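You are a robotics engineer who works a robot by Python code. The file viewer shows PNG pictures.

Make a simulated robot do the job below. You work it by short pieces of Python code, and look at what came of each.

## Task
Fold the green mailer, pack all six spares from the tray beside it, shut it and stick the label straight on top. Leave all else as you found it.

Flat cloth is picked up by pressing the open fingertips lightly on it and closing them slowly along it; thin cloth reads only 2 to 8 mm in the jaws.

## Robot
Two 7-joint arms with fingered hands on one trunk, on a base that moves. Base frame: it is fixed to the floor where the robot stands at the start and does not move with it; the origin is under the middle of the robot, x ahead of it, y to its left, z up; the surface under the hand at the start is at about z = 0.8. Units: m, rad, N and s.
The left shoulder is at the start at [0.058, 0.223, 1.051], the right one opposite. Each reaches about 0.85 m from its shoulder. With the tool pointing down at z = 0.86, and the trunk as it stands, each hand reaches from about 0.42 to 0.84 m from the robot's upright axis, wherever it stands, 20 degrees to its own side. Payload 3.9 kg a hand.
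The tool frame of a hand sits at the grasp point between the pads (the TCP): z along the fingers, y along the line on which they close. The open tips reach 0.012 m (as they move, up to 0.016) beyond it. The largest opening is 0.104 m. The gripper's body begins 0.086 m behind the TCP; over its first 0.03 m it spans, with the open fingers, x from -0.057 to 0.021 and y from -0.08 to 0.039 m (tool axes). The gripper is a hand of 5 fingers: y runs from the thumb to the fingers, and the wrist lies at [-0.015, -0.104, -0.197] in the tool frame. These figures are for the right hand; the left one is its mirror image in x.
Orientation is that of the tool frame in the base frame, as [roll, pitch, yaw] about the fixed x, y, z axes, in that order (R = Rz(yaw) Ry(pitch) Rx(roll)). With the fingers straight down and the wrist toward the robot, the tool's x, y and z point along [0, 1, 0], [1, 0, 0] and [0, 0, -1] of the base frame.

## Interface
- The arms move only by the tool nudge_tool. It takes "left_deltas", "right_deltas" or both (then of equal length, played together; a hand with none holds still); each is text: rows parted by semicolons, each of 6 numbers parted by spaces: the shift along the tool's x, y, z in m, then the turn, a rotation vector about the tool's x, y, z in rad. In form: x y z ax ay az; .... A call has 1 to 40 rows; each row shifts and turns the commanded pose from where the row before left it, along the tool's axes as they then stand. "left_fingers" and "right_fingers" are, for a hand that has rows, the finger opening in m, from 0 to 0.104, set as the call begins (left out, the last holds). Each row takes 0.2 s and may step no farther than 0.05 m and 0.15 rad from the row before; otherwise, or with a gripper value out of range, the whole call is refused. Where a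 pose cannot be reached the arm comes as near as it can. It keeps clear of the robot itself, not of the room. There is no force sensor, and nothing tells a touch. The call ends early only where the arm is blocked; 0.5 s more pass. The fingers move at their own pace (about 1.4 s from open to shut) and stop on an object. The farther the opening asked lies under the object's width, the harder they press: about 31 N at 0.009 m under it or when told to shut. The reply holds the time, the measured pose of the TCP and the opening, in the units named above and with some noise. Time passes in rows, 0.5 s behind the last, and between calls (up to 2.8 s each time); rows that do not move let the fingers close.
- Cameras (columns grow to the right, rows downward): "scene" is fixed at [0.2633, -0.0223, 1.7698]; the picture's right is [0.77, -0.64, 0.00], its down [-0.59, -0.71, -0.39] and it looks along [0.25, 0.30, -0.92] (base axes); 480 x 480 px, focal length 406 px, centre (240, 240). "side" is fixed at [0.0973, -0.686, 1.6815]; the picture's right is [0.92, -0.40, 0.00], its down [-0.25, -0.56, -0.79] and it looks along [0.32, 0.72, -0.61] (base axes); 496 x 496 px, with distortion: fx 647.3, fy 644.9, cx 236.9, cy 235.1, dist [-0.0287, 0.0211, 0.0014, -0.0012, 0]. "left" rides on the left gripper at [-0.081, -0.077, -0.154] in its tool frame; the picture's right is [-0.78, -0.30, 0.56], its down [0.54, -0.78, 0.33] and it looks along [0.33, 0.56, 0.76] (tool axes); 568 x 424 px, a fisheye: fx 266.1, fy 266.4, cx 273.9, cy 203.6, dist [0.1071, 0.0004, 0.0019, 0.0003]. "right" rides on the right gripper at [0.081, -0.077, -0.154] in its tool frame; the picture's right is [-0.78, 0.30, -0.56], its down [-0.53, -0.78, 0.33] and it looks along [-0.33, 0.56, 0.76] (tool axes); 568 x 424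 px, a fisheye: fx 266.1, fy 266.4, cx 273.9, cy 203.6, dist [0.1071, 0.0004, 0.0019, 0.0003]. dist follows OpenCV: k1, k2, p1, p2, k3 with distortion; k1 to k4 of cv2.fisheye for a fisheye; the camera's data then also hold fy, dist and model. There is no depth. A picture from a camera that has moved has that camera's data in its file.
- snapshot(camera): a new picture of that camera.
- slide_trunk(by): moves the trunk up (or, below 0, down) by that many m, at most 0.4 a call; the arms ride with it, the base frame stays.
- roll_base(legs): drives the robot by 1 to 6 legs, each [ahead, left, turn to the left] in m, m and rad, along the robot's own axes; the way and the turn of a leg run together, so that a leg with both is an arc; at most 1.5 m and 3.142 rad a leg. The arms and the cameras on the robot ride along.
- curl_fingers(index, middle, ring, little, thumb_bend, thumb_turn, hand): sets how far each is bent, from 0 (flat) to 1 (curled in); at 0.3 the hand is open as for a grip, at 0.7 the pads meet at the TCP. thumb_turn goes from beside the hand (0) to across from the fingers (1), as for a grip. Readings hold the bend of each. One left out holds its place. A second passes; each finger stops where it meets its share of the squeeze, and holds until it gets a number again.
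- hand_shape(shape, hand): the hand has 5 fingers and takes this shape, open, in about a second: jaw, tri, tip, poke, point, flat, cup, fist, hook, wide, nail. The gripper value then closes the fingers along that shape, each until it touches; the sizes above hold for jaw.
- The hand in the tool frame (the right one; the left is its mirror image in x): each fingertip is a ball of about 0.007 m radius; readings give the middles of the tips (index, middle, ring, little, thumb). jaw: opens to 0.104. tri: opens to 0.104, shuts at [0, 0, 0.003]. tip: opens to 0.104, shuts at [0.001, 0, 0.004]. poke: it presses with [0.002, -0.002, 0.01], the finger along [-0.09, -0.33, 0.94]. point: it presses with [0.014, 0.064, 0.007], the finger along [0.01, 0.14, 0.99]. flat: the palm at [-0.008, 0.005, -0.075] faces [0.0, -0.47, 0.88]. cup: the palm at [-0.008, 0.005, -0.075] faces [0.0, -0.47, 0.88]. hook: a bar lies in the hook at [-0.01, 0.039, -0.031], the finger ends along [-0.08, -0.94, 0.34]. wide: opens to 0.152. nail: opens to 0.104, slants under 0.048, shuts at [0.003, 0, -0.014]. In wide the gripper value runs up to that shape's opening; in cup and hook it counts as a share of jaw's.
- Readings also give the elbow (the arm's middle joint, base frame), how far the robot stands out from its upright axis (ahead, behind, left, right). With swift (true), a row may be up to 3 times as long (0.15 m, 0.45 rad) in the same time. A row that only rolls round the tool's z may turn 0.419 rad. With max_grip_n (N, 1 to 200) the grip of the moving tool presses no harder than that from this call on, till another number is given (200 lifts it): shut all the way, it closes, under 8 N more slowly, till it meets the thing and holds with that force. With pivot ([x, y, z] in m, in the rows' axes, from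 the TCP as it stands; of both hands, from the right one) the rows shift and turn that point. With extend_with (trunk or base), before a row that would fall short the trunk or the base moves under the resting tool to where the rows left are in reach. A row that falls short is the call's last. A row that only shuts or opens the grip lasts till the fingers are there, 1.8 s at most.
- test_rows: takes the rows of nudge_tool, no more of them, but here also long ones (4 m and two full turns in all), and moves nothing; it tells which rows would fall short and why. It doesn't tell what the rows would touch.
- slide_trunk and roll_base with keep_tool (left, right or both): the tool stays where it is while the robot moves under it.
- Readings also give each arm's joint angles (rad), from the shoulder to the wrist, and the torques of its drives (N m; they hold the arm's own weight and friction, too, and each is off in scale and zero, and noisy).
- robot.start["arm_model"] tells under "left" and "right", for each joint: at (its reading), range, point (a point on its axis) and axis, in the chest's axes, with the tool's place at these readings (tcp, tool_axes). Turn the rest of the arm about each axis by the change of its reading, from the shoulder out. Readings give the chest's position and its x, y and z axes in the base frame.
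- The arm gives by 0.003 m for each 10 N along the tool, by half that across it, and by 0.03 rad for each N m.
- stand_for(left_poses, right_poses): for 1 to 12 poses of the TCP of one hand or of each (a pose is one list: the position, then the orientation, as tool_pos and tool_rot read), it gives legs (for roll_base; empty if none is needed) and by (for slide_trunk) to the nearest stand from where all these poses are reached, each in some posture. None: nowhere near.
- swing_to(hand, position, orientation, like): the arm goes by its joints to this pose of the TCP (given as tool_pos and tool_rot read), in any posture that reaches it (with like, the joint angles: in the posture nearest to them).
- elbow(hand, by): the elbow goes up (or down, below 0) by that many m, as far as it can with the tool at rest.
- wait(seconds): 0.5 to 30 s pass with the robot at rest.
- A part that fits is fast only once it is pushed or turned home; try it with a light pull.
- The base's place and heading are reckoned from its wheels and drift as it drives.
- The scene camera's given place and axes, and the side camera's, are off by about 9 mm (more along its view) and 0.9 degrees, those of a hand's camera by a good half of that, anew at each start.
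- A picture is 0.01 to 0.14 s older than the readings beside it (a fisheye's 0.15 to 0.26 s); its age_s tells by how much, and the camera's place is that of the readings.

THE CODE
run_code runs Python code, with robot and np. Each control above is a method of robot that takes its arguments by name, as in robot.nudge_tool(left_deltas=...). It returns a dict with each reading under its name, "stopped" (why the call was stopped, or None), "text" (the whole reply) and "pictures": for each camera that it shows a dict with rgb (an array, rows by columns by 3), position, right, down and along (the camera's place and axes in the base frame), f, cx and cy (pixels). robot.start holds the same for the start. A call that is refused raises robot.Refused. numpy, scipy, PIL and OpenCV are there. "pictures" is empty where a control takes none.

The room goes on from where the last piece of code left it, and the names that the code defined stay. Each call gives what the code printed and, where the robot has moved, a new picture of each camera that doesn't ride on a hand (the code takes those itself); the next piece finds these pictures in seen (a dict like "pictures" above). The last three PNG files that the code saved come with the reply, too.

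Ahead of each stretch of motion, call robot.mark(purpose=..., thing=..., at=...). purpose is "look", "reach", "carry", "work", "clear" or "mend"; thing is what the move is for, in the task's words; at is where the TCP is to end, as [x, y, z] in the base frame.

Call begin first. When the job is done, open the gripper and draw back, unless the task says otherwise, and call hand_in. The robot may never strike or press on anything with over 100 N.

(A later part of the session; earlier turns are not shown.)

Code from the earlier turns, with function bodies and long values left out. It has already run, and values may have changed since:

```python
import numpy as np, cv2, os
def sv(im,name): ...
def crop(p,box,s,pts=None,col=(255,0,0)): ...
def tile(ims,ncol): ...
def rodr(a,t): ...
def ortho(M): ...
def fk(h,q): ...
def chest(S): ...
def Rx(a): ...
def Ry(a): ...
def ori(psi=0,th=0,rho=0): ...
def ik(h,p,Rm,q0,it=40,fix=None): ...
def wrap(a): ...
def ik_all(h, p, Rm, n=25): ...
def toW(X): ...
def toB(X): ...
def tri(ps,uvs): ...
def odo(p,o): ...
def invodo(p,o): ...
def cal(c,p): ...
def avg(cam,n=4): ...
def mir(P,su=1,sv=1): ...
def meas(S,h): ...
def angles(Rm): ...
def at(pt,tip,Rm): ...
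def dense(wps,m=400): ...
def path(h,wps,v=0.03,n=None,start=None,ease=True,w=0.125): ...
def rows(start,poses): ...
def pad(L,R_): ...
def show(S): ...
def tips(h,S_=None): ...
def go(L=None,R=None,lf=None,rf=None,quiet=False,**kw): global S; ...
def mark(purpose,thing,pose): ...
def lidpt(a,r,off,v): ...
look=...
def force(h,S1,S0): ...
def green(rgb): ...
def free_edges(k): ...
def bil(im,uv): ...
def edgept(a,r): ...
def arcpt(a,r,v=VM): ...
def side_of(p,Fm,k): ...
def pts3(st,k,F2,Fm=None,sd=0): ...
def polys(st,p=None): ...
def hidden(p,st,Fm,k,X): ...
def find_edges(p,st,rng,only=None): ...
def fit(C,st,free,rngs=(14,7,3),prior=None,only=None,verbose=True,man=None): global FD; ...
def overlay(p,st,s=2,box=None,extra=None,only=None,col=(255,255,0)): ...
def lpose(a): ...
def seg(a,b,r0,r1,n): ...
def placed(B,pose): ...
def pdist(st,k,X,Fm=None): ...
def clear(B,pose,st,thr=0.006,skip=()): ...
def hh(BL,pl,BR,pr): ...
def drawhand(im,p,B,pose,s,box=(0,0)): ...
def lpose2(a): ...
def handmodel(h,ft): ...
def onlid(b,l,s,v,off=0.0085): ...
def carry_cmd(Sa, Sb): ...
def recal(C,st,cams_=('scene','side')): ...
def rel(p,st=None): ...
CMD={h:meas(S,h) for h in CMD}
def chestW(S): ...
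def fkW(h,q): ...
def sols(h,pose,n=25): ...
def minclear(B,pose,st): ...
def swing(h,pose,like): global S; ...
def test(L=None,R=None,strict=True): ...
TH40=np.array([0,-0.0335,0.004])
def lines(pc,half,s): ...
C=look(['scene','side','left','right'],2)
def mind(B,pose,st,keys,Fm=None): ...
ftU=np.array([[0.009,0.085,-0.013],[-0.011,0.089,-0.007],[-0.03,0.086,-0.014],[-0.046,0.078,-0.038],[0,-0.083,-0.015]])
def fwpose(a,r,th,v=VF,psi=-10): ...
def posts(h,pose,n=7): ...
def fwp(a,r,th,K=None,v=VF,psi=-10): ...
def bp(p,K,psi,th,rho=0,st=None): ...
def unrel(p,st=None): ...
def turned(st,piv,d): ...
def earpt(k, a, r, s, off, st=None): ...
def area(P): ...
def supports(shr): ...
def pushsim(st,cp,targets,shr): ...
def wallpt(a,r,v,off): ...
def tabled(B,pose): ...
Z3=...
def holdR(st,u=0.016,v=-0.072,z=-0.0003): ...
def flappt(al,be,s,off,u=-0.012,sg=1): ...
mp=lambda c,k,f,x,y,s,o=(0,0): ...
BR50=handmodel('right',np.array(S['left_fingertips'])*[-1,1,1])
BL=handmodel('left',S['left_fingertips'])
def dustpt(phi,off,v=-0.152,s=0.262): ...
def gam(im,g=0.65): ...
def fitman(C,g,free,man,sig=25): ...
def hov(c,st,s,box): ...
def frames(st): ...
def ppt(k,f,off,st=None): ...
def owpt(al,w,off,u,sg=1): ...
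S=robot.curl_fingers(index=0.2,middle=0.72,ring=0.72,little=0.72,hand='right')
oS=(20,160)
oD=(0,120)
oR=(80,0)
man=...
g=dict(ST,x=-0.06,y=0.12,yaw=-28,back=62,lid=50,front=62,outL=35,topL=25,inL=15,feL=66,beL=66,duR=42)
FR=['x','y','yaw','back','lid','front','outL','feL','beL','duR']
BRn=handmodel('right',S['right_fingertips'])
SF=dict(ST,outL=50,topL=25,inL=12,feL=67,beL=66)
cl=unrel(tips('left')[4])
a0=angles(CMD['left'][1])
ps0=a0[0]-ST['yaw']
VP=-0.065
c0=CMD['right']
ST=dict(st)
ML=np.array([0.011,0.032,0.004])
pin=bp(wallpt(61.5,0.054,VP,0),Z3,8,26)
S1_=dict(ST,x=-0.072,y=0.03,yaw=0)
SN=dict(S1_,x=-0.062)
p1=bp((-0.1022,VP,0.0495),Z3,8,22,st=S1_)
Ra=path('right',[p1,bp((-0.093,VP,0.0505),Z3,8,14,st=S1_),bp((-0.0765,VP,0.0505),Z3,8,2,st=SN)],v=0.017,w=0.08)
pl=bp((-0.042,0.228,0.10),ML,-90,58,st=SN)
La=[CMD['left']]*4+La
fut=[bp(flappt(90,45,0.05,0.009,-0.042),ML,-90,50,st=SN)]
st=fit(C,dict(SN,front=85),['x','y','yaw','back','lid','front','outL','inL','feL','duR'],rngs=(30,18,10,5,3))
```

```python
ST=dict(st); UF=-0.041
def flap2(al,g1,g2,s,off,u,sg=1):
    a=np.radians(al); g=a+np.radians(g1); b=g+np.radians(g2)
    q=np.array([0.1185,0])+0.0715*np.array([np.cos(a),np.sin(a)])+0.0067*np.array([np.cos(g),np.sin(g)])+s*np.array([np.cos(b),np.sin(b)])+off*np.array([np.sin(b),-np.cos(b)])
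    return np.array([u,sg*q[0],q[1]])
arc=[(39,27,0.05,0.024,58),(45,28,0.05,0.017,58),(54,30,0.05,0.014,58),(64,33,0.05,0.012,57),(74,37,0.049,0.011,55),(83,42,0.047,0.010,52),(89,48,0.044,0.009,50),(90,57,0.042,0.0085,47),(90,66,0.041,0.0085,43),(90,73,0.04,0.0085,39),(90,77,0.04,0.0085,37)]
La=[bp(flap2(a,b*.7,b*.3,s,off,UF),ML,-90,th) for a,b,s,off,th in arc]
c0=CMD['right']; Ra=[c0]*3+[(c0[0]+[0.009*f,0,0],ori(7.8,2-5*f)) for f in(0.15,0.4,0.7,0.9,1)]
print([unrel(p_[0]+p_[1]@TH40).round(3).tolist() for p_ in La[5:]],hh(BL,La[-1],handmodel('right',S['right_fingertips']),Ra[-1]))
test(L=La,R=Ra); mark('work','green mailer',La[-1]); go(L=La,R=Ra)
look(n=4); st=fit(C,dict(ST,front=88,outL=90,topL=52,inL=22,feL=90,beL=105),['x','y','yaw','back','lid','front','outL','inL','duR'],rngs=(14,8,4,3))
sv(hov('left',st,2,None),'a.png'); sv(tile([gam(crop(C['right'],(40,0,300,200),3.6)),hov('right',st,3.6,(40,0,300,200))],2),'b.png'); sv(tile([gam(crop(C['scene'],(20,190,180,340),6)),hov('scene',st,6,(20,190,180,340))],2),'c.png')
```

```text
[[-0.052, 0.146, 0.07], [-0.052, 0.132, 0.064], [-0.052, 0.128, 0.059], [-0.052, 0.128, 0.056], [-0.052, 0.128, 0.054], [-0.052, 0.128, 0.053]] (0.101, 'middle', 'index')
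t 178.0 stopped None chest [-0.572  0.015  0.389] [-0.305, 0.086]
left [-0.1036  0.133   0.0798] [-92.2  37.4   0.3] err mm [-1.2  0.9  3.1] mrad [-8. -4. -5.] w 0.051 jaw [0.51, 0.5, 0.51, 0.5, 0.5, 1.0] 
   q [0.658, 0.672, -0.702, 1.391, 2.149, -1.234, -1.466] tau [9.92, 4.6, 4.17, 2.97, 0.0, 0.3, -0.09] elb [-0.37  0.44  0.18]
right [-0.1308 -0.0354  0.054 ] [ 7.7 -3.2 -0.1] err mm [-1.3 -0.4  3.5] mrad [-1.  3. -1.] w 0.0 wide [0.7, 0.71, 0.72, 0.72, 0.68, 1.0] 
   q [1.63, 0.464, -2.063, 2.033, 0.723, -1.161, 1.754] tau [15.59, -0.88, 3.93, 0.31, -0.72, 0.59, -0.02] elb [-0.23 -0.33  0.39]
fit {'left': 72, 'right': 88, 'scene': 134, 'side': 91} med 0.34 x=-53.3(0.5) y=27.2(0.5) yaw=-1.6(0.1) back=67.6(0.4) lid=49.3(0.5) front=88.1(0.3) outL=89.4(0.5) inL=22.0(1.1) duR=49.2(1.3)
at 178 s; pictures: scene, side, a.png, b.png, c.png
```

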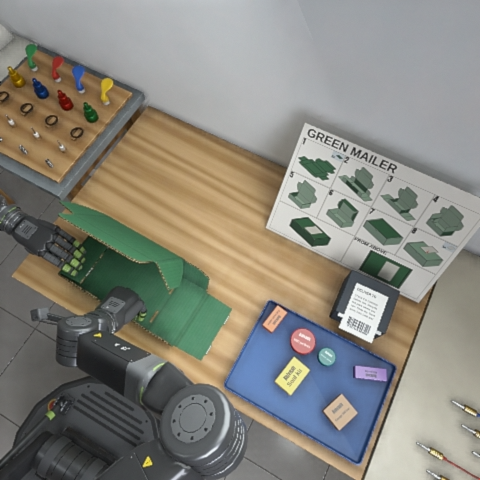

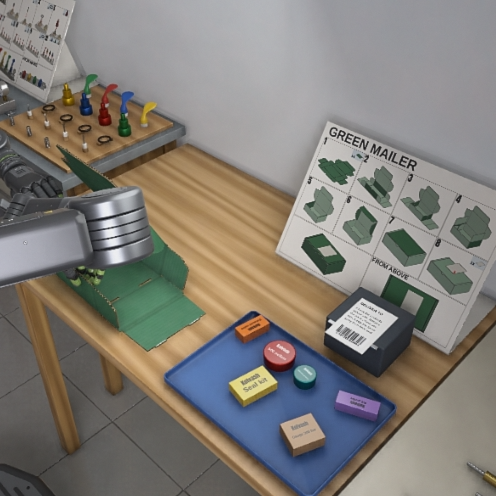

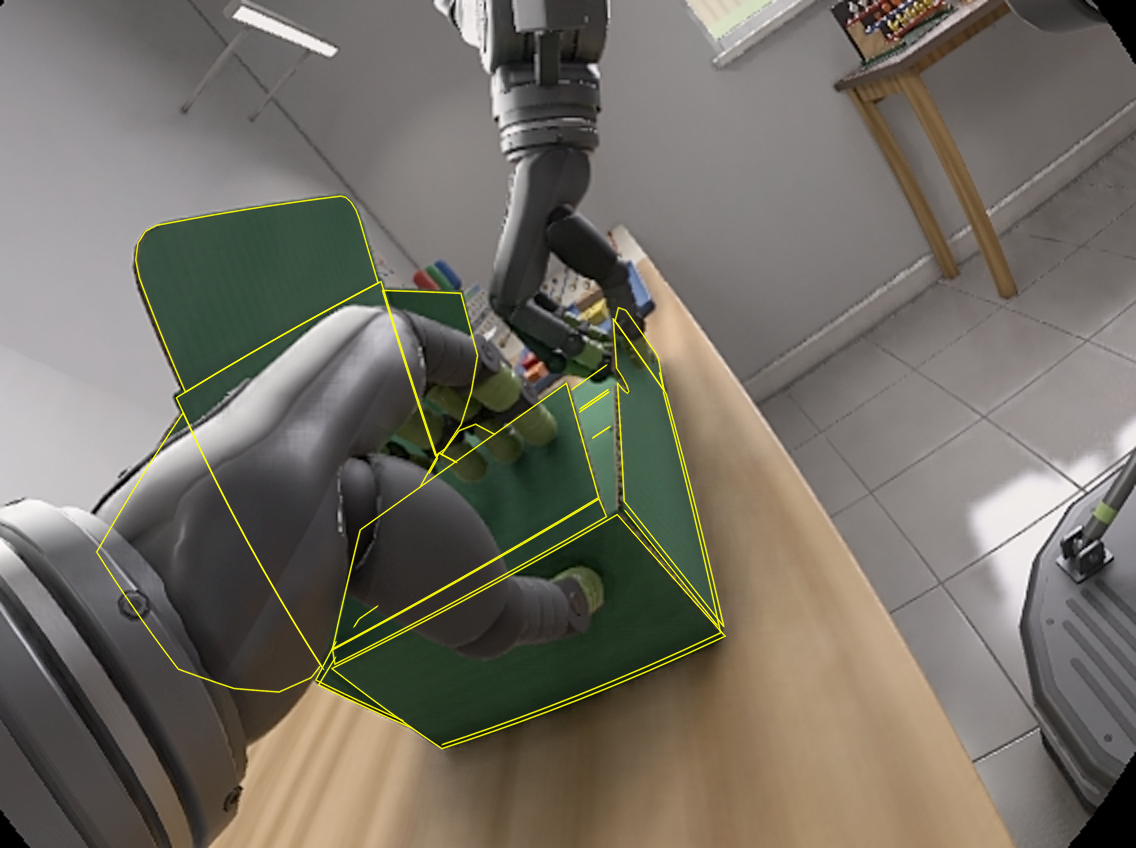

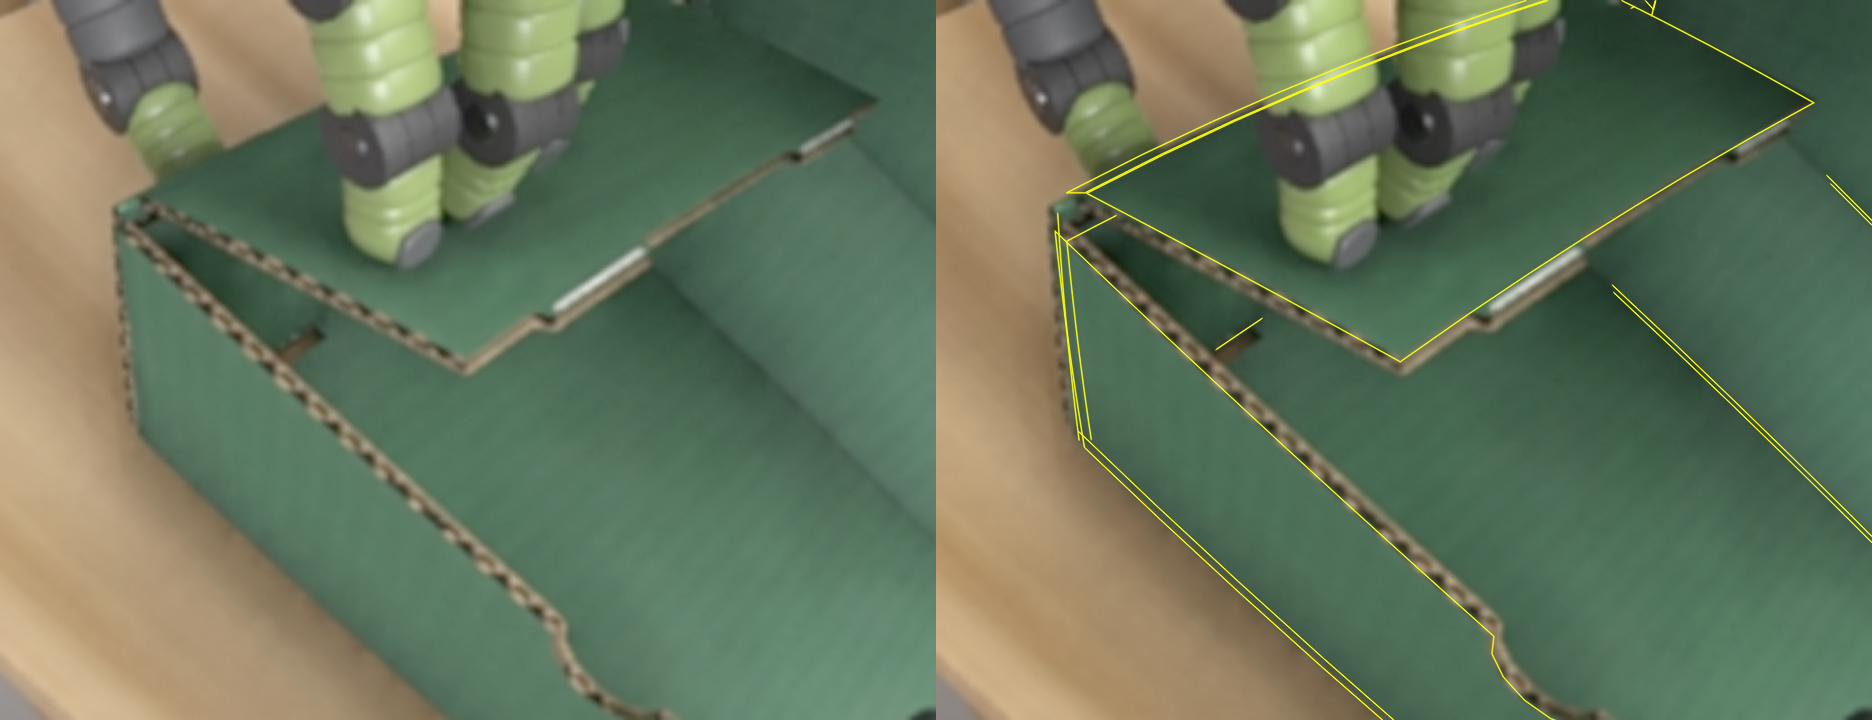

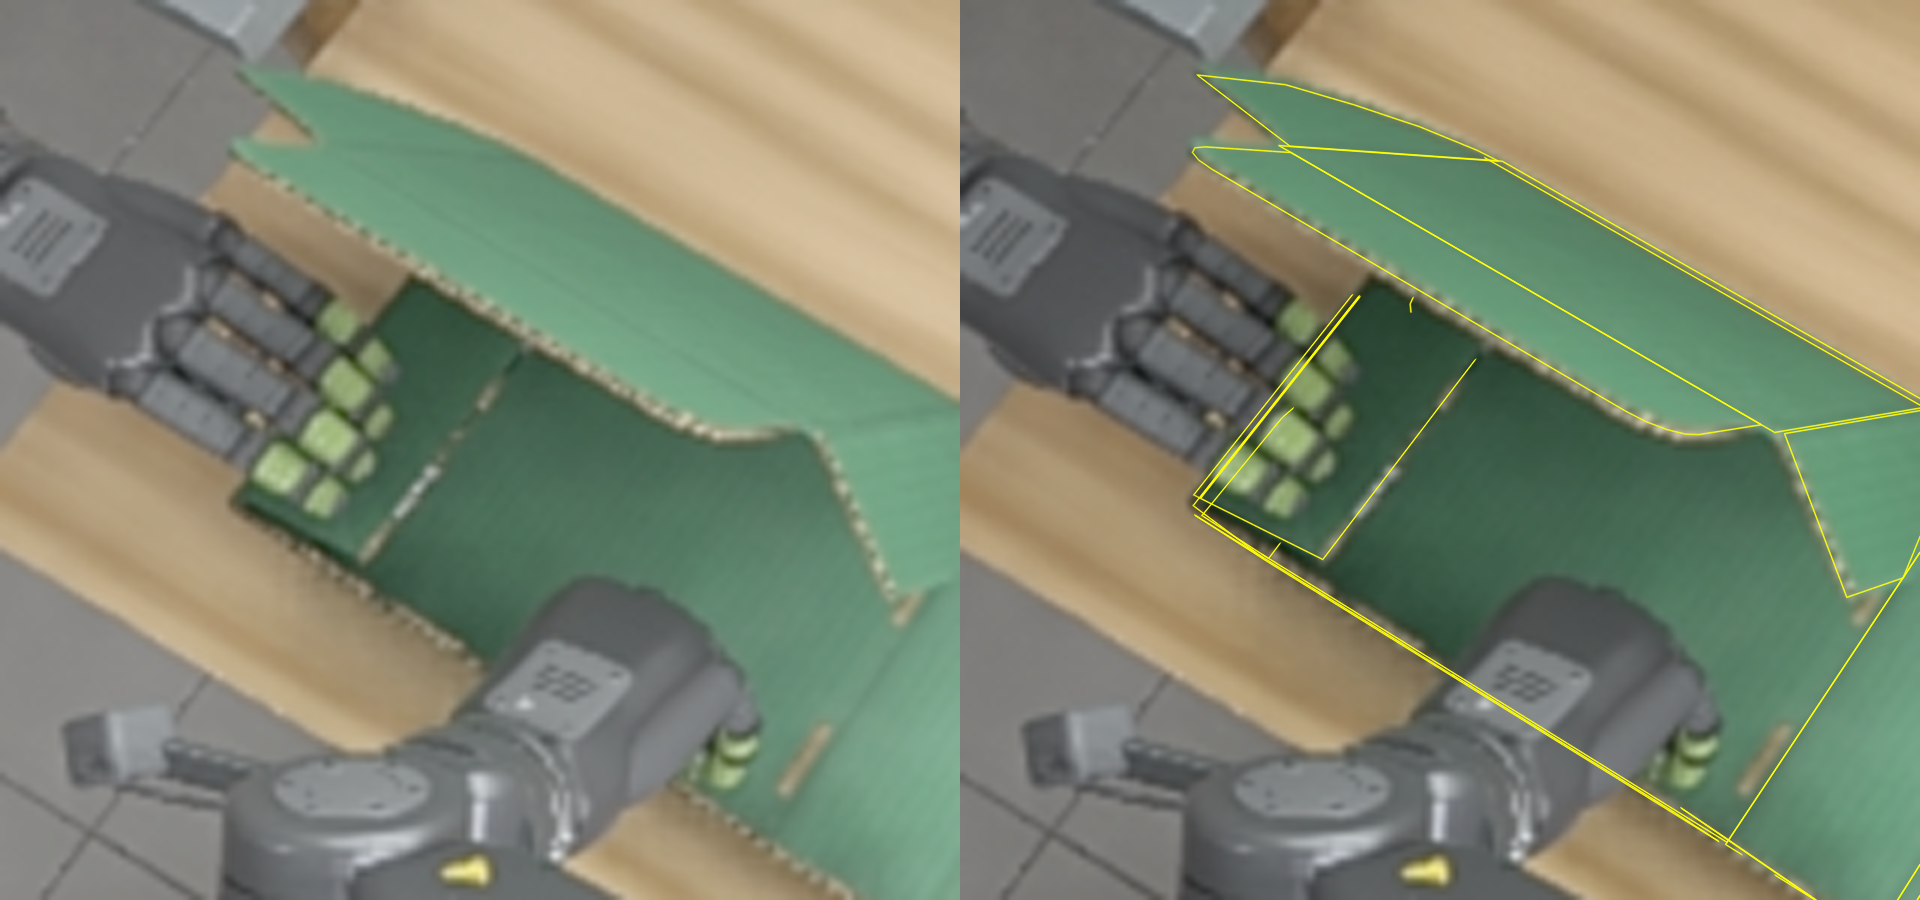

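```python
ST=dict(st)
arc=[(90,82,0.04,0.0085,35),(90,88,0.0405,0.0085,32),(90,93,0.041,0.0085,29.5),(90,96,0.0415,0.0085,28)]
La=[bp(flap2(a,b*.7,b*.3,s,off,UF),ML,-90,th) for a,b,s,off,th in arc]; S0=S
test(L=La); mark('work','green mailer',La[-1]); go(L=La); print(force('left',S,S0),S['left_fingertips'])
look(n=4); st=fit(C,dict(ST,topL=60,inL=30,back=72),['x','y','yaw','back','lid','front','outL','inL','duR'],rngs=(20,10,5,3))
sv(hov('left',st,2,None),'a.png'); sv(tile([gam(crop(C['right'],(40,0,320,200),3.4),0.5),hov('right',st,3.4,(40,0,320,200))],2),'b.png'); sv(tile([gam(crop(C['side'],(0,130,160,290),6)),hov('scene',st,6,(20,190,180,340))],2),'c.png')
```

```text
t 179.3 stopped None chest [-0.573  0.016  0.389] [-0.305, 0.086]
left [-0.1036  0.1305  0.0799] [-92.1  29.9   0.9] err mm [-1.   1.6 13.2] mrad [-34. -12.  -2.] w 0.0508 jaw [0.51, 0.51, 0.51, 0.5, 0.52, 1.0] 
   q [0.71, 0.696, -0.759, 1.464, 2.032, -1.19, -1.351] tau [4.33, 3.99, -0.61, 0.07, -2.62, 0.23, -0.22] elb [-0.36  0.44  0.2 ]
right [-0.1313 -0.0353  0.0541] [ 7.7 -3.2  0.1] err mm [-1.8 -0.3  3.6] mrad [ 1.  3. -2.] w 0.0 wide [0.7, 0.71, 0.72, 0.72, 0.68, 1.0] 
   q [1.63, 0.464, -2.063, 2.032, 0.721, -1.161, 1.754] tau [15.22, -1.61, 4.42, 1.04, -0.44, 0.63, 0.03] elb [-0.23 -0.33  0.39]
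[  1.9  -3.1 -15.4] [[-0.006, 0.0319, 0.0035], [0.011, 0.0325, 0.0024], [0.0268, 0.033, -0.0002], [0.0432, 0.035, -0.0121], [-0.0004, -0.0332, 0.0028]]
fit {'left': 73, 'right': 84, 'scene': 140, 'side': 89} med 0.3 x=-53.3(0.5) y=26.8(0.5) yaw=-1.9(0.1) back=68.5(0.4) lid=48.9(0.4) front=87.4(0.3) outL=89.2(1.2) inL=22.3(3.6) duR=48.8(1.2)
at 179 s; pictures: scene, side, a.png, b.png, c.png
```

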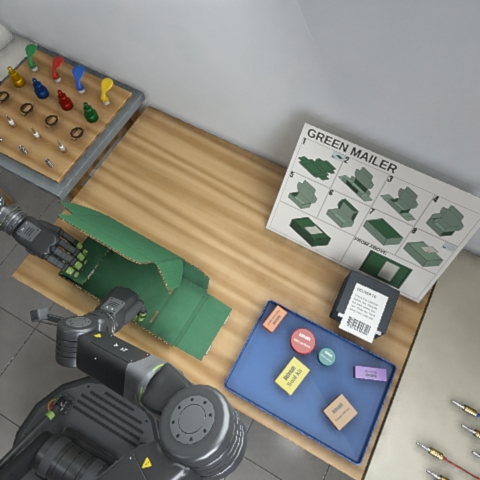

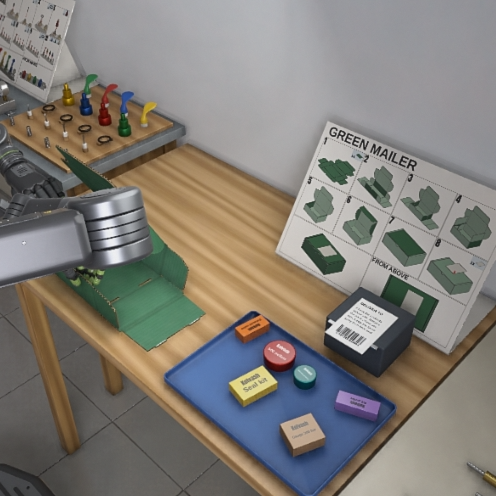

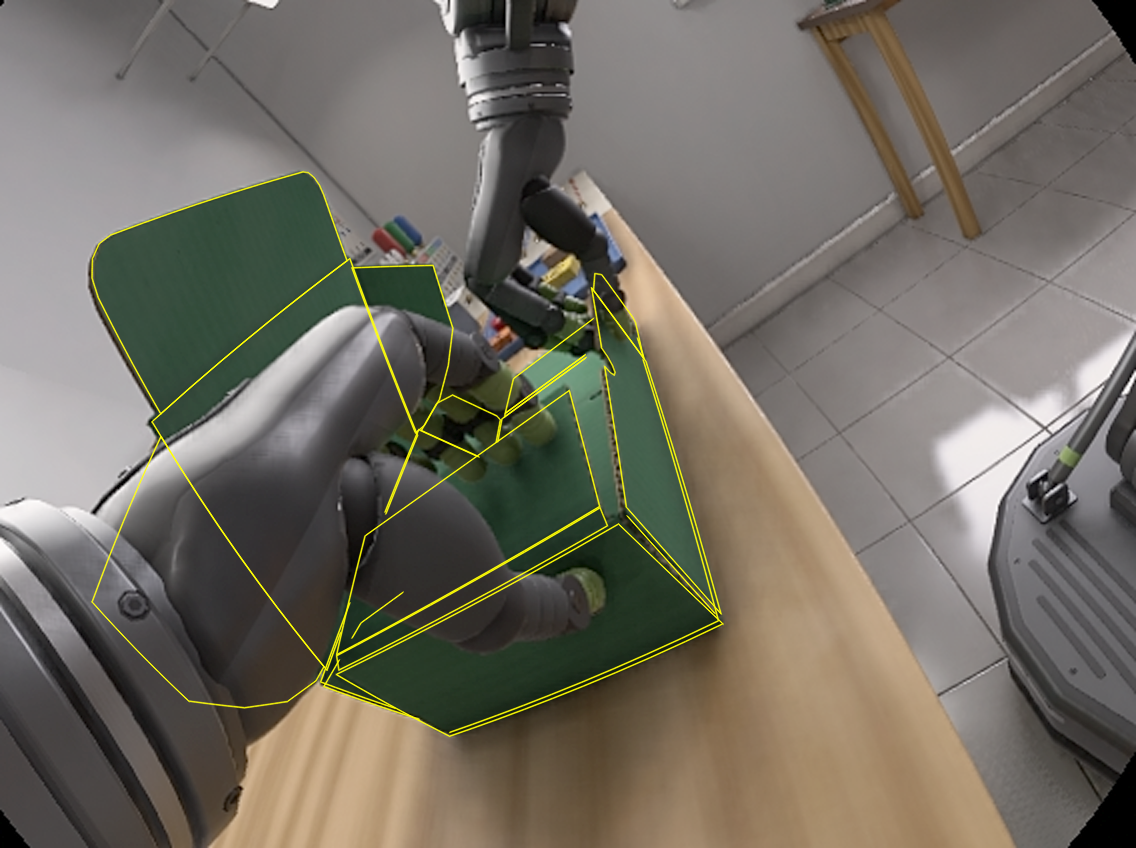

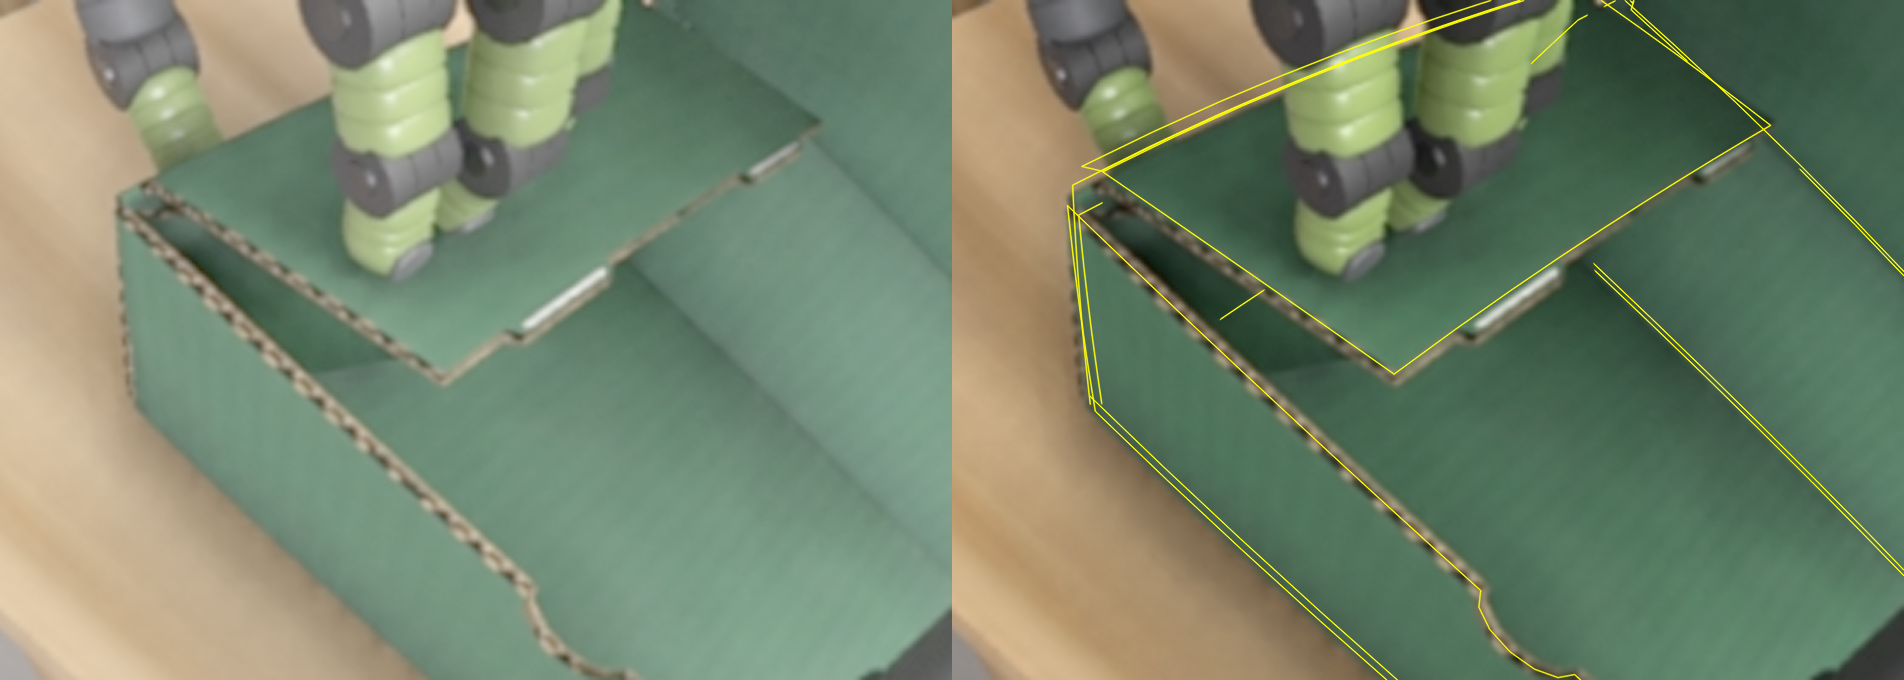

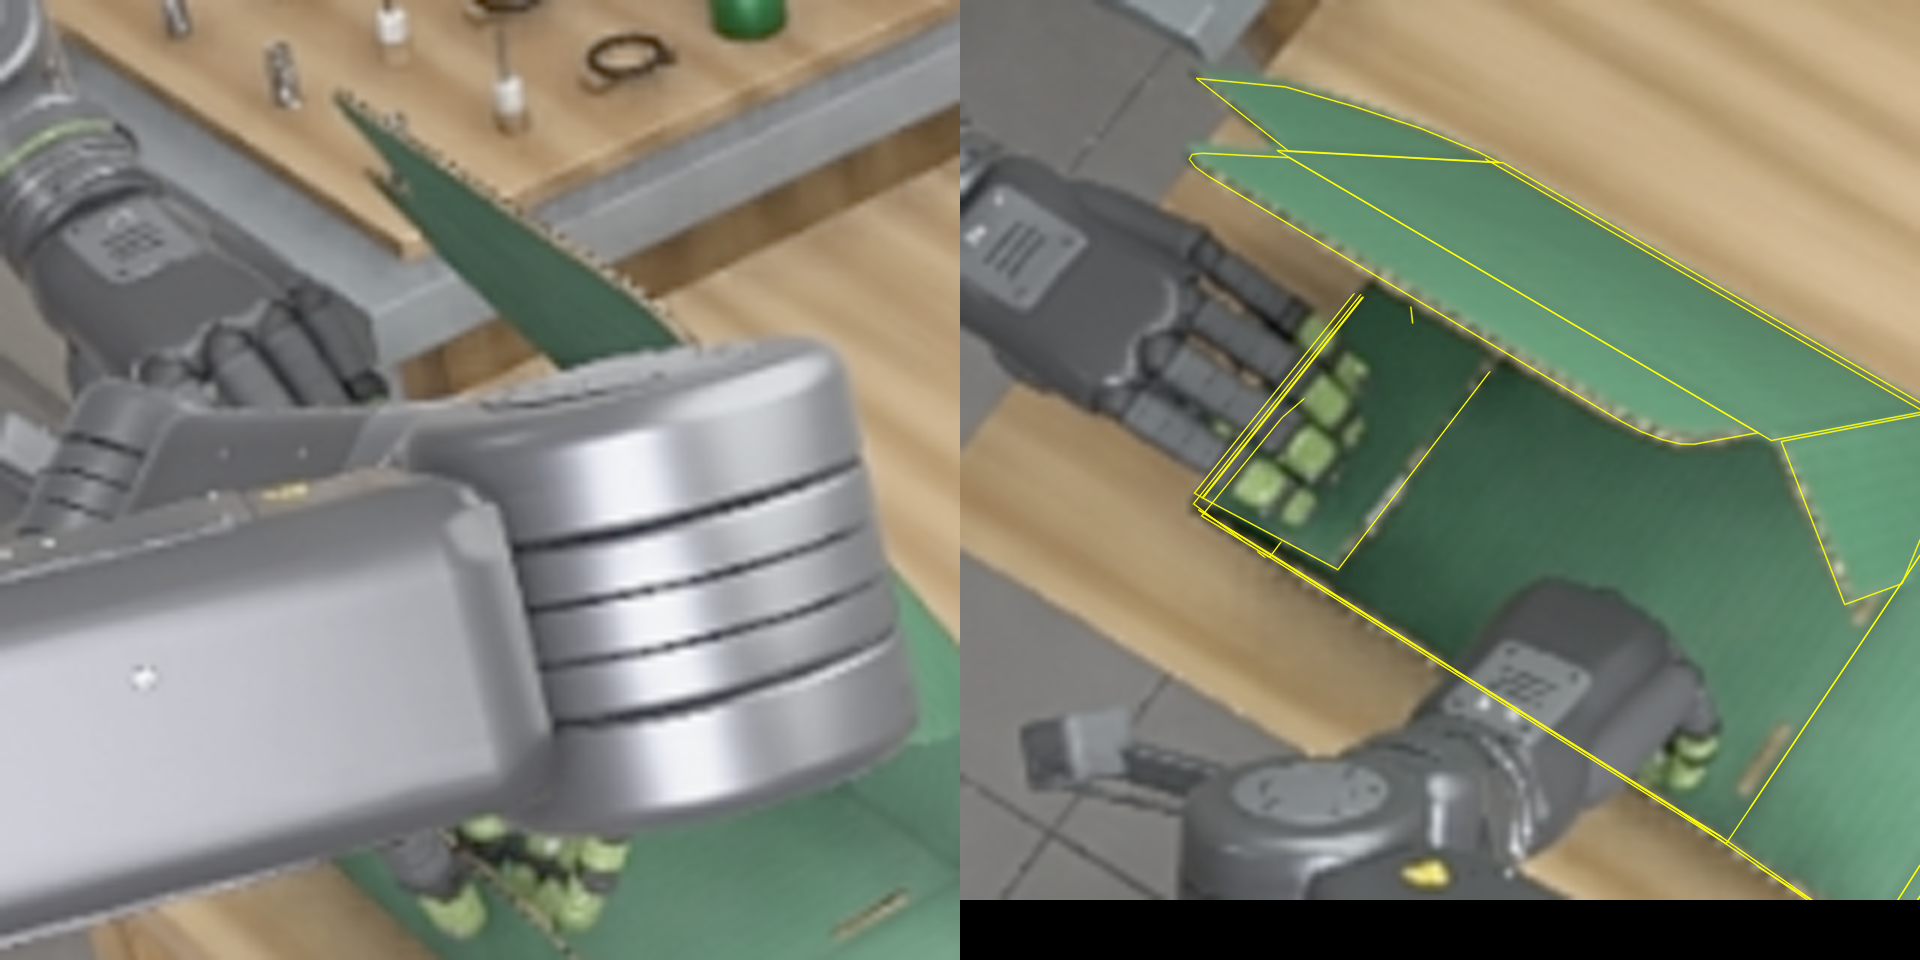

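```python
ST=dict(st); BW=handmodel('right',ftU); IW=ftU[0]; TW=ftU[4]
def lidF(phi,lam,s,v=-0.097,off=0.0085):
    p,l=np.radians([phi,lam]); return np.array([0.0765+0.0713*np.cos(p)+s*np.cos(l)+off*np.sin(l),v,0.0713*np.sin(p)+s*np.sin(l)-off*np.cos(l)])
sA=dict(ST,front=72); sB=dict(ST,front=72,back=88,lid=43)
for ps,rho in[(12,45),(12,55),(20,50),(20,65),(5,60)]:
    for s_ in(0.055,0.07):
        p1=bp(lidF(68.5,117.4,s_),IW,ps,15,rho); p2=bp(lidF(88,131,s_),IW,ps,23,rho)
        print(ps,rho,s_,clear(BW,p1,sA,0.003),'|',clear(BW,p2,sB,0.003),unrel(p2[0]+p2[1]@TW).round(3))
BL=handmodel('left',S['left_fingertips'])
for b_,l_ in[(80,49),(88,38),(88,43),(88,49)]: print(b_,l_,[c for c in clear(BL,meas(S,'left'),dict(ST,back=b_,lid=l_),0.005) if 'lid' in c or 'du' in c or 'tuck' in c])
```

```text
12 45 0.055 ['index_tip/lid -0', 'index/lid -1', 'index/duR -5', 'middle_tip/lid 1', 'middle_tip/duR 2', 'middle/duR 3', 'palm/duR -2'] | ['index_tip/lid -0', 'index/lid 0', 'index/duR -3', 'middle_tip/lid -1', 'middle_tip/duR 1', 'middle/lid 2', 'middle/duR 2', 'thumb_tip/feR -4', 'thumb/feR -8', 'palm/duR 1'] [-0.098 -0.136  0.048]
12 45 0.07 ['index_tip/lid -0', 'index/lid -1', 'index/duR -5', 'middle_tip/lid 1', 'middle_tip/duR 2', 'middle/duR 3', 'palm/duR -2'] | ['index_tip/lid -0', 'index/lid 0', 'index/duR -3', 'middle_tip/lid -1', 'middle_tip/duR 1', 'middle/lid 2', 'middle/duR 2', 'thumb_tip/feR 2', 'thumb/feR 2', 'palm/duR 1'] [-0.108 -0.136  0.059]
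12 55 0.055 ['index_tip/lid -0', 'index/lid -0', 'index/duR -2', 'middle_tip/lid 0', 'middle/lid 1', 'middle/duR 1', 'palm/duR 3'] | ['index_tip/lid -0', 'index/lid 0', 'index/duR 0', 'middle_tip/lid -2', 'middle_tip/duR 2', 'middle/lid -0', 'middle/duR -1', 'ring_tip/lid 2', 'ring_tip/duR 0', 'thumb_tip/feR -4', 'thumb/feR -7'] [-0.098 -0.135  0.047]
12 55 0.07 ['index_tip/lid -0', 'index/lid -0', 'index/duR -2', 'middle_tip/lid 0', 'middle/lid 1', 'middle/duR 1', 'palm/duR 3'] | ['index_tip/lid -0', 'index/lid 0', 'index/duR 0', 'middle_tip/lid -2', 'middle_tip/duR 2', 'middle/lid -0', 'middle/duR -1', 'ring_tip/lid 2', 'ring_tip/duR 0', 'thumb_tip/feR 2', 'thumb/feR -2'] [-0.108 -0.135  0.058]
20 50 0.055 ['index_tip/lid -0', 'index/lid 1', 'index/duR 1', 'middle_tip/lid 2'] | ['index_tip/lid -0', 'index/lid 1', 'index/duR 2', 'middle_tip/lid -1', 'middle_tip/duR 3', 'middle/lid 2', 'middle/duR 1', 'ring_tip/duR 3', 'thumb_tip/feR -7', 'thumb/feR 1'] [-0.091 -0.156  0.048]
20 50 0.07 ['index_tip/lid -0', 'index/lid 1', 'index/duR 1', 'middle_tip/lid 2'] | ['index_tip/lid -0', 'index/lid 1', 'index/duR 2', 'middle_tip/lid -1', 'middle_tip/duR 3', 'middle/lid 2', 'middle/duR 1', 'ring_tip/duR 3', 'thumb_tip/feR -6', 'thumb/feR 0'] [-0.101 -0.156  0.059]
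20 65 0.055 ['index_tip/lid -0', 'index/lid 1', 'index/duR 1', 'middle_tip/lid -0', 'middle/lid -0', 'middle/duR -0', 'ring_tip/lid -2', 'ring_tip/duR -1'] | ['index_tip/lid -0', 'index/lid 1', 'index/duR 2', 'middle_tip/lid -3', 'middle/lid -2', 'middle/duR -2', 'ring_tip/lid -6', 'ring_tip/duR -6', 'thumb_tip/feR -8', 'thumb/feR 2'] [-0.091 -0.154  0.046]
20 65 0.07 ['index_tip/lid -0', 'index/lid 1', 'index/duR 1', 'middle_tip/lid -0', 'middle/lid -0', 'middle/duR -0', 'ring_tip/lid -2', 'ring_tip/duR -1'] | ['index_tip/lid -0', 'index/lid 1', 'index/duR 2', 'middle_tip/lid -3', 'middle/lid -2', 'middle/duR -2', 'ring_tip/lid -6', 'ring_tip/duR -6', 'thumb_tip/feR -5', 'thumb/feR -3'] [-0.101 -0.154  0.057]
5 60 0.055 ['index_tip/lid -0', 'index/lid -2', 'index/duR -9', 'middle_tip/lid -0', 'middle/lid -1', 'middle/duR -3', 'ring_tip/lid 2', 'ring_tip/duR 0', 'palm/duR -4'] | ['index_tip/lid -0', 'index/lid -1', 'index/duR -7', 'middle_tip/lid -3', 'middle_tip/duR 2', 'middle/lid -2', 'middle/duR -2', 'ring_tip/lid 1', 'ring_tip/duR -2', 'thumb_tip/front 0', 'thumb_tip/feR 0', 'thumb/feR -9', 'palm/duR -3'] [-0.102 -0.116  0.046]
5 60 0.07 ['index_tip/lid -0', 'index/lid -2', 'index/duR -9', 'middle_tip/lid -0', 'middle/lid -1', 'middle/duR -3', 'ring_tip/lid 2', 'ring_tip/duR 0', 'palm/duR -4'] | ['index_tip/lid -0', 'index/lid -1', 'index/duR -7', 'middle_tip/lid -3', 'middle_tip/duR 2', 'middle/lid -2', 'middle/duR -2', 'ring_tip/lid 1', 'ring_tip/duR -2', 'thumb/feR -0', 'palm/duR -3'] [-0.111 -0.116  0.058]
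80 49 []
88 38 ['palm/duL 4']
88 43 ['little/duL 1', 'palm/duL -7']
88 49 ['ring/lid 2', 'ring/duL 1', 'little/lid -5', 'little/duL -11', 'palm/lid 4', 'palm/duL -18']
at 179 s; pictures: none, as the robot has not moved
```

```python
pm=meas(S,'left'); La=path('left',[(pm[0]+[0.001,-0.001,-0.0028],ori(-92,29,0))],n=3)
c0=CMD['right']; SO=(10,15,50)
Ra=[c0]*3+path('right',[bp((-0.088,-0.078,0.095),Z3,9,4,14),bp((-0.008,-0.178,0.15),IW,10,13,42),bp((0.06,-0.178,0.158),IW,*SO),bp((0.095,-0.135,0.148),IW,*SO),bp(lidF(68.5,117.4,0.07,-0.098,0.016),IW,*SO)],v=0.028,w=0.11)
pull=[(68.5,117.4,15),(72,120.5,15),(77,124,15.5),(82,127,16),(86,129,17),(88,130,19),(88,130,21),(88,130,22)]
Rb=[bp(lidF(p_,l_,0.07),IW,10,th,50) for p_,l_,th in pull]
print([clear(BW,p_,sA,0.005) for p_ in Ra[6:]]); print([unrel(p_[0]+p_[1]@TW).round(3).tolist() for p_ in Rb])
test(L=La,R=Ra+Rb); mark('work','green mailer',Rb[-1]); go(L=La,R=Ra,rf=0.152,max_grip_n=200); print(S['right_fingertips'])
look(n=4); st=fit(C,sA,['x','y','yaw','back','lid','front','outL','inL','duR'],rngs=(20,10,5,3))
sv(hov('left',st,2,None),'a.png'); sv(hov('right',st,2,None),'b.png'); sv(tile([hov('side',st,4,(0,110,240,350)),hov('scene',st,4,(10,160,250,390))],2),'c.png')
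```

```text
[[], [], [], [], [], [], [], [], [], [], [], [], ['index/duR -0', 'palm/duR 3']]
[[-0.079, -0.132, 0.083], [-0.087, -0.132, 0.084], [-0.096, -0.132, 0.082], [-0.105, -0.132, 0.08], [-0.111, -0.132, 0.076], [-0.113, -0.131, 0.07], [-0.111, -0.131, 0.065], [-0.11, -0.131, 0.062]]
t 183.6 stopped None chest [-0.57   0.016  0.391] [-0.305, 0.086]
left [-0.102   0.1294  0.08  ] [-91.9  29.3   0.1] err mm [ 0.6 -0.2  2.9] mrad [-6. -2.  3.] w 0.0501 jaw [0.51, 0.5, 0.51, 0.5, 0.52, 1.0] 
   q [0.714, 0.695, -0.763, 1.464, 2.023, -1.196, -1.337] tau [11.15, 4.42, 4.85, 3.24, 0.34, 0.21, -0.01] elb [-0.36  0.44  0.2 ]
right [-0.0497 -0.0804  0.0998] [ 8.4 14.8 50. ] err mm [0.2 0.4 0.7] mrad [-1.  4.  4.] w 0.1518 wide [0.14, 0.16, 0.13, 0.0, 0.0, 1.0] 
   q [1.093, 0.969, -1.566, 1.775, 0.087, -0.028, 2.019] tau [15.24, 3.83, 6.3, 1.94, -0.2, 0.67, -0.02] elb [-0.35 -0.46  0.29]
[[0.006, 0.0821, -0.0149], [-0.0119, 0.083, -0.0133], [-0.0281, 0.0841, -0.0169], [-0.0459, 0.0784, -0.0381], [0.0003, -0.0844, -0.0148]]
fit {'left': 101, 'right': 94, 'scene': 119, 'side': 100} med 0.35 x=-52.9(0.6) y=26.4(0.5) yaw=-1.9(0.1) back=69.1(0.4) lid=49.9(0.5) front=86.7(0.4) outL=92.2(1.9) inL=16.4(3.2) duR=48.0(3.3)
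at 184 s; pictures: scene, side, a.png, b.png, c.png
```

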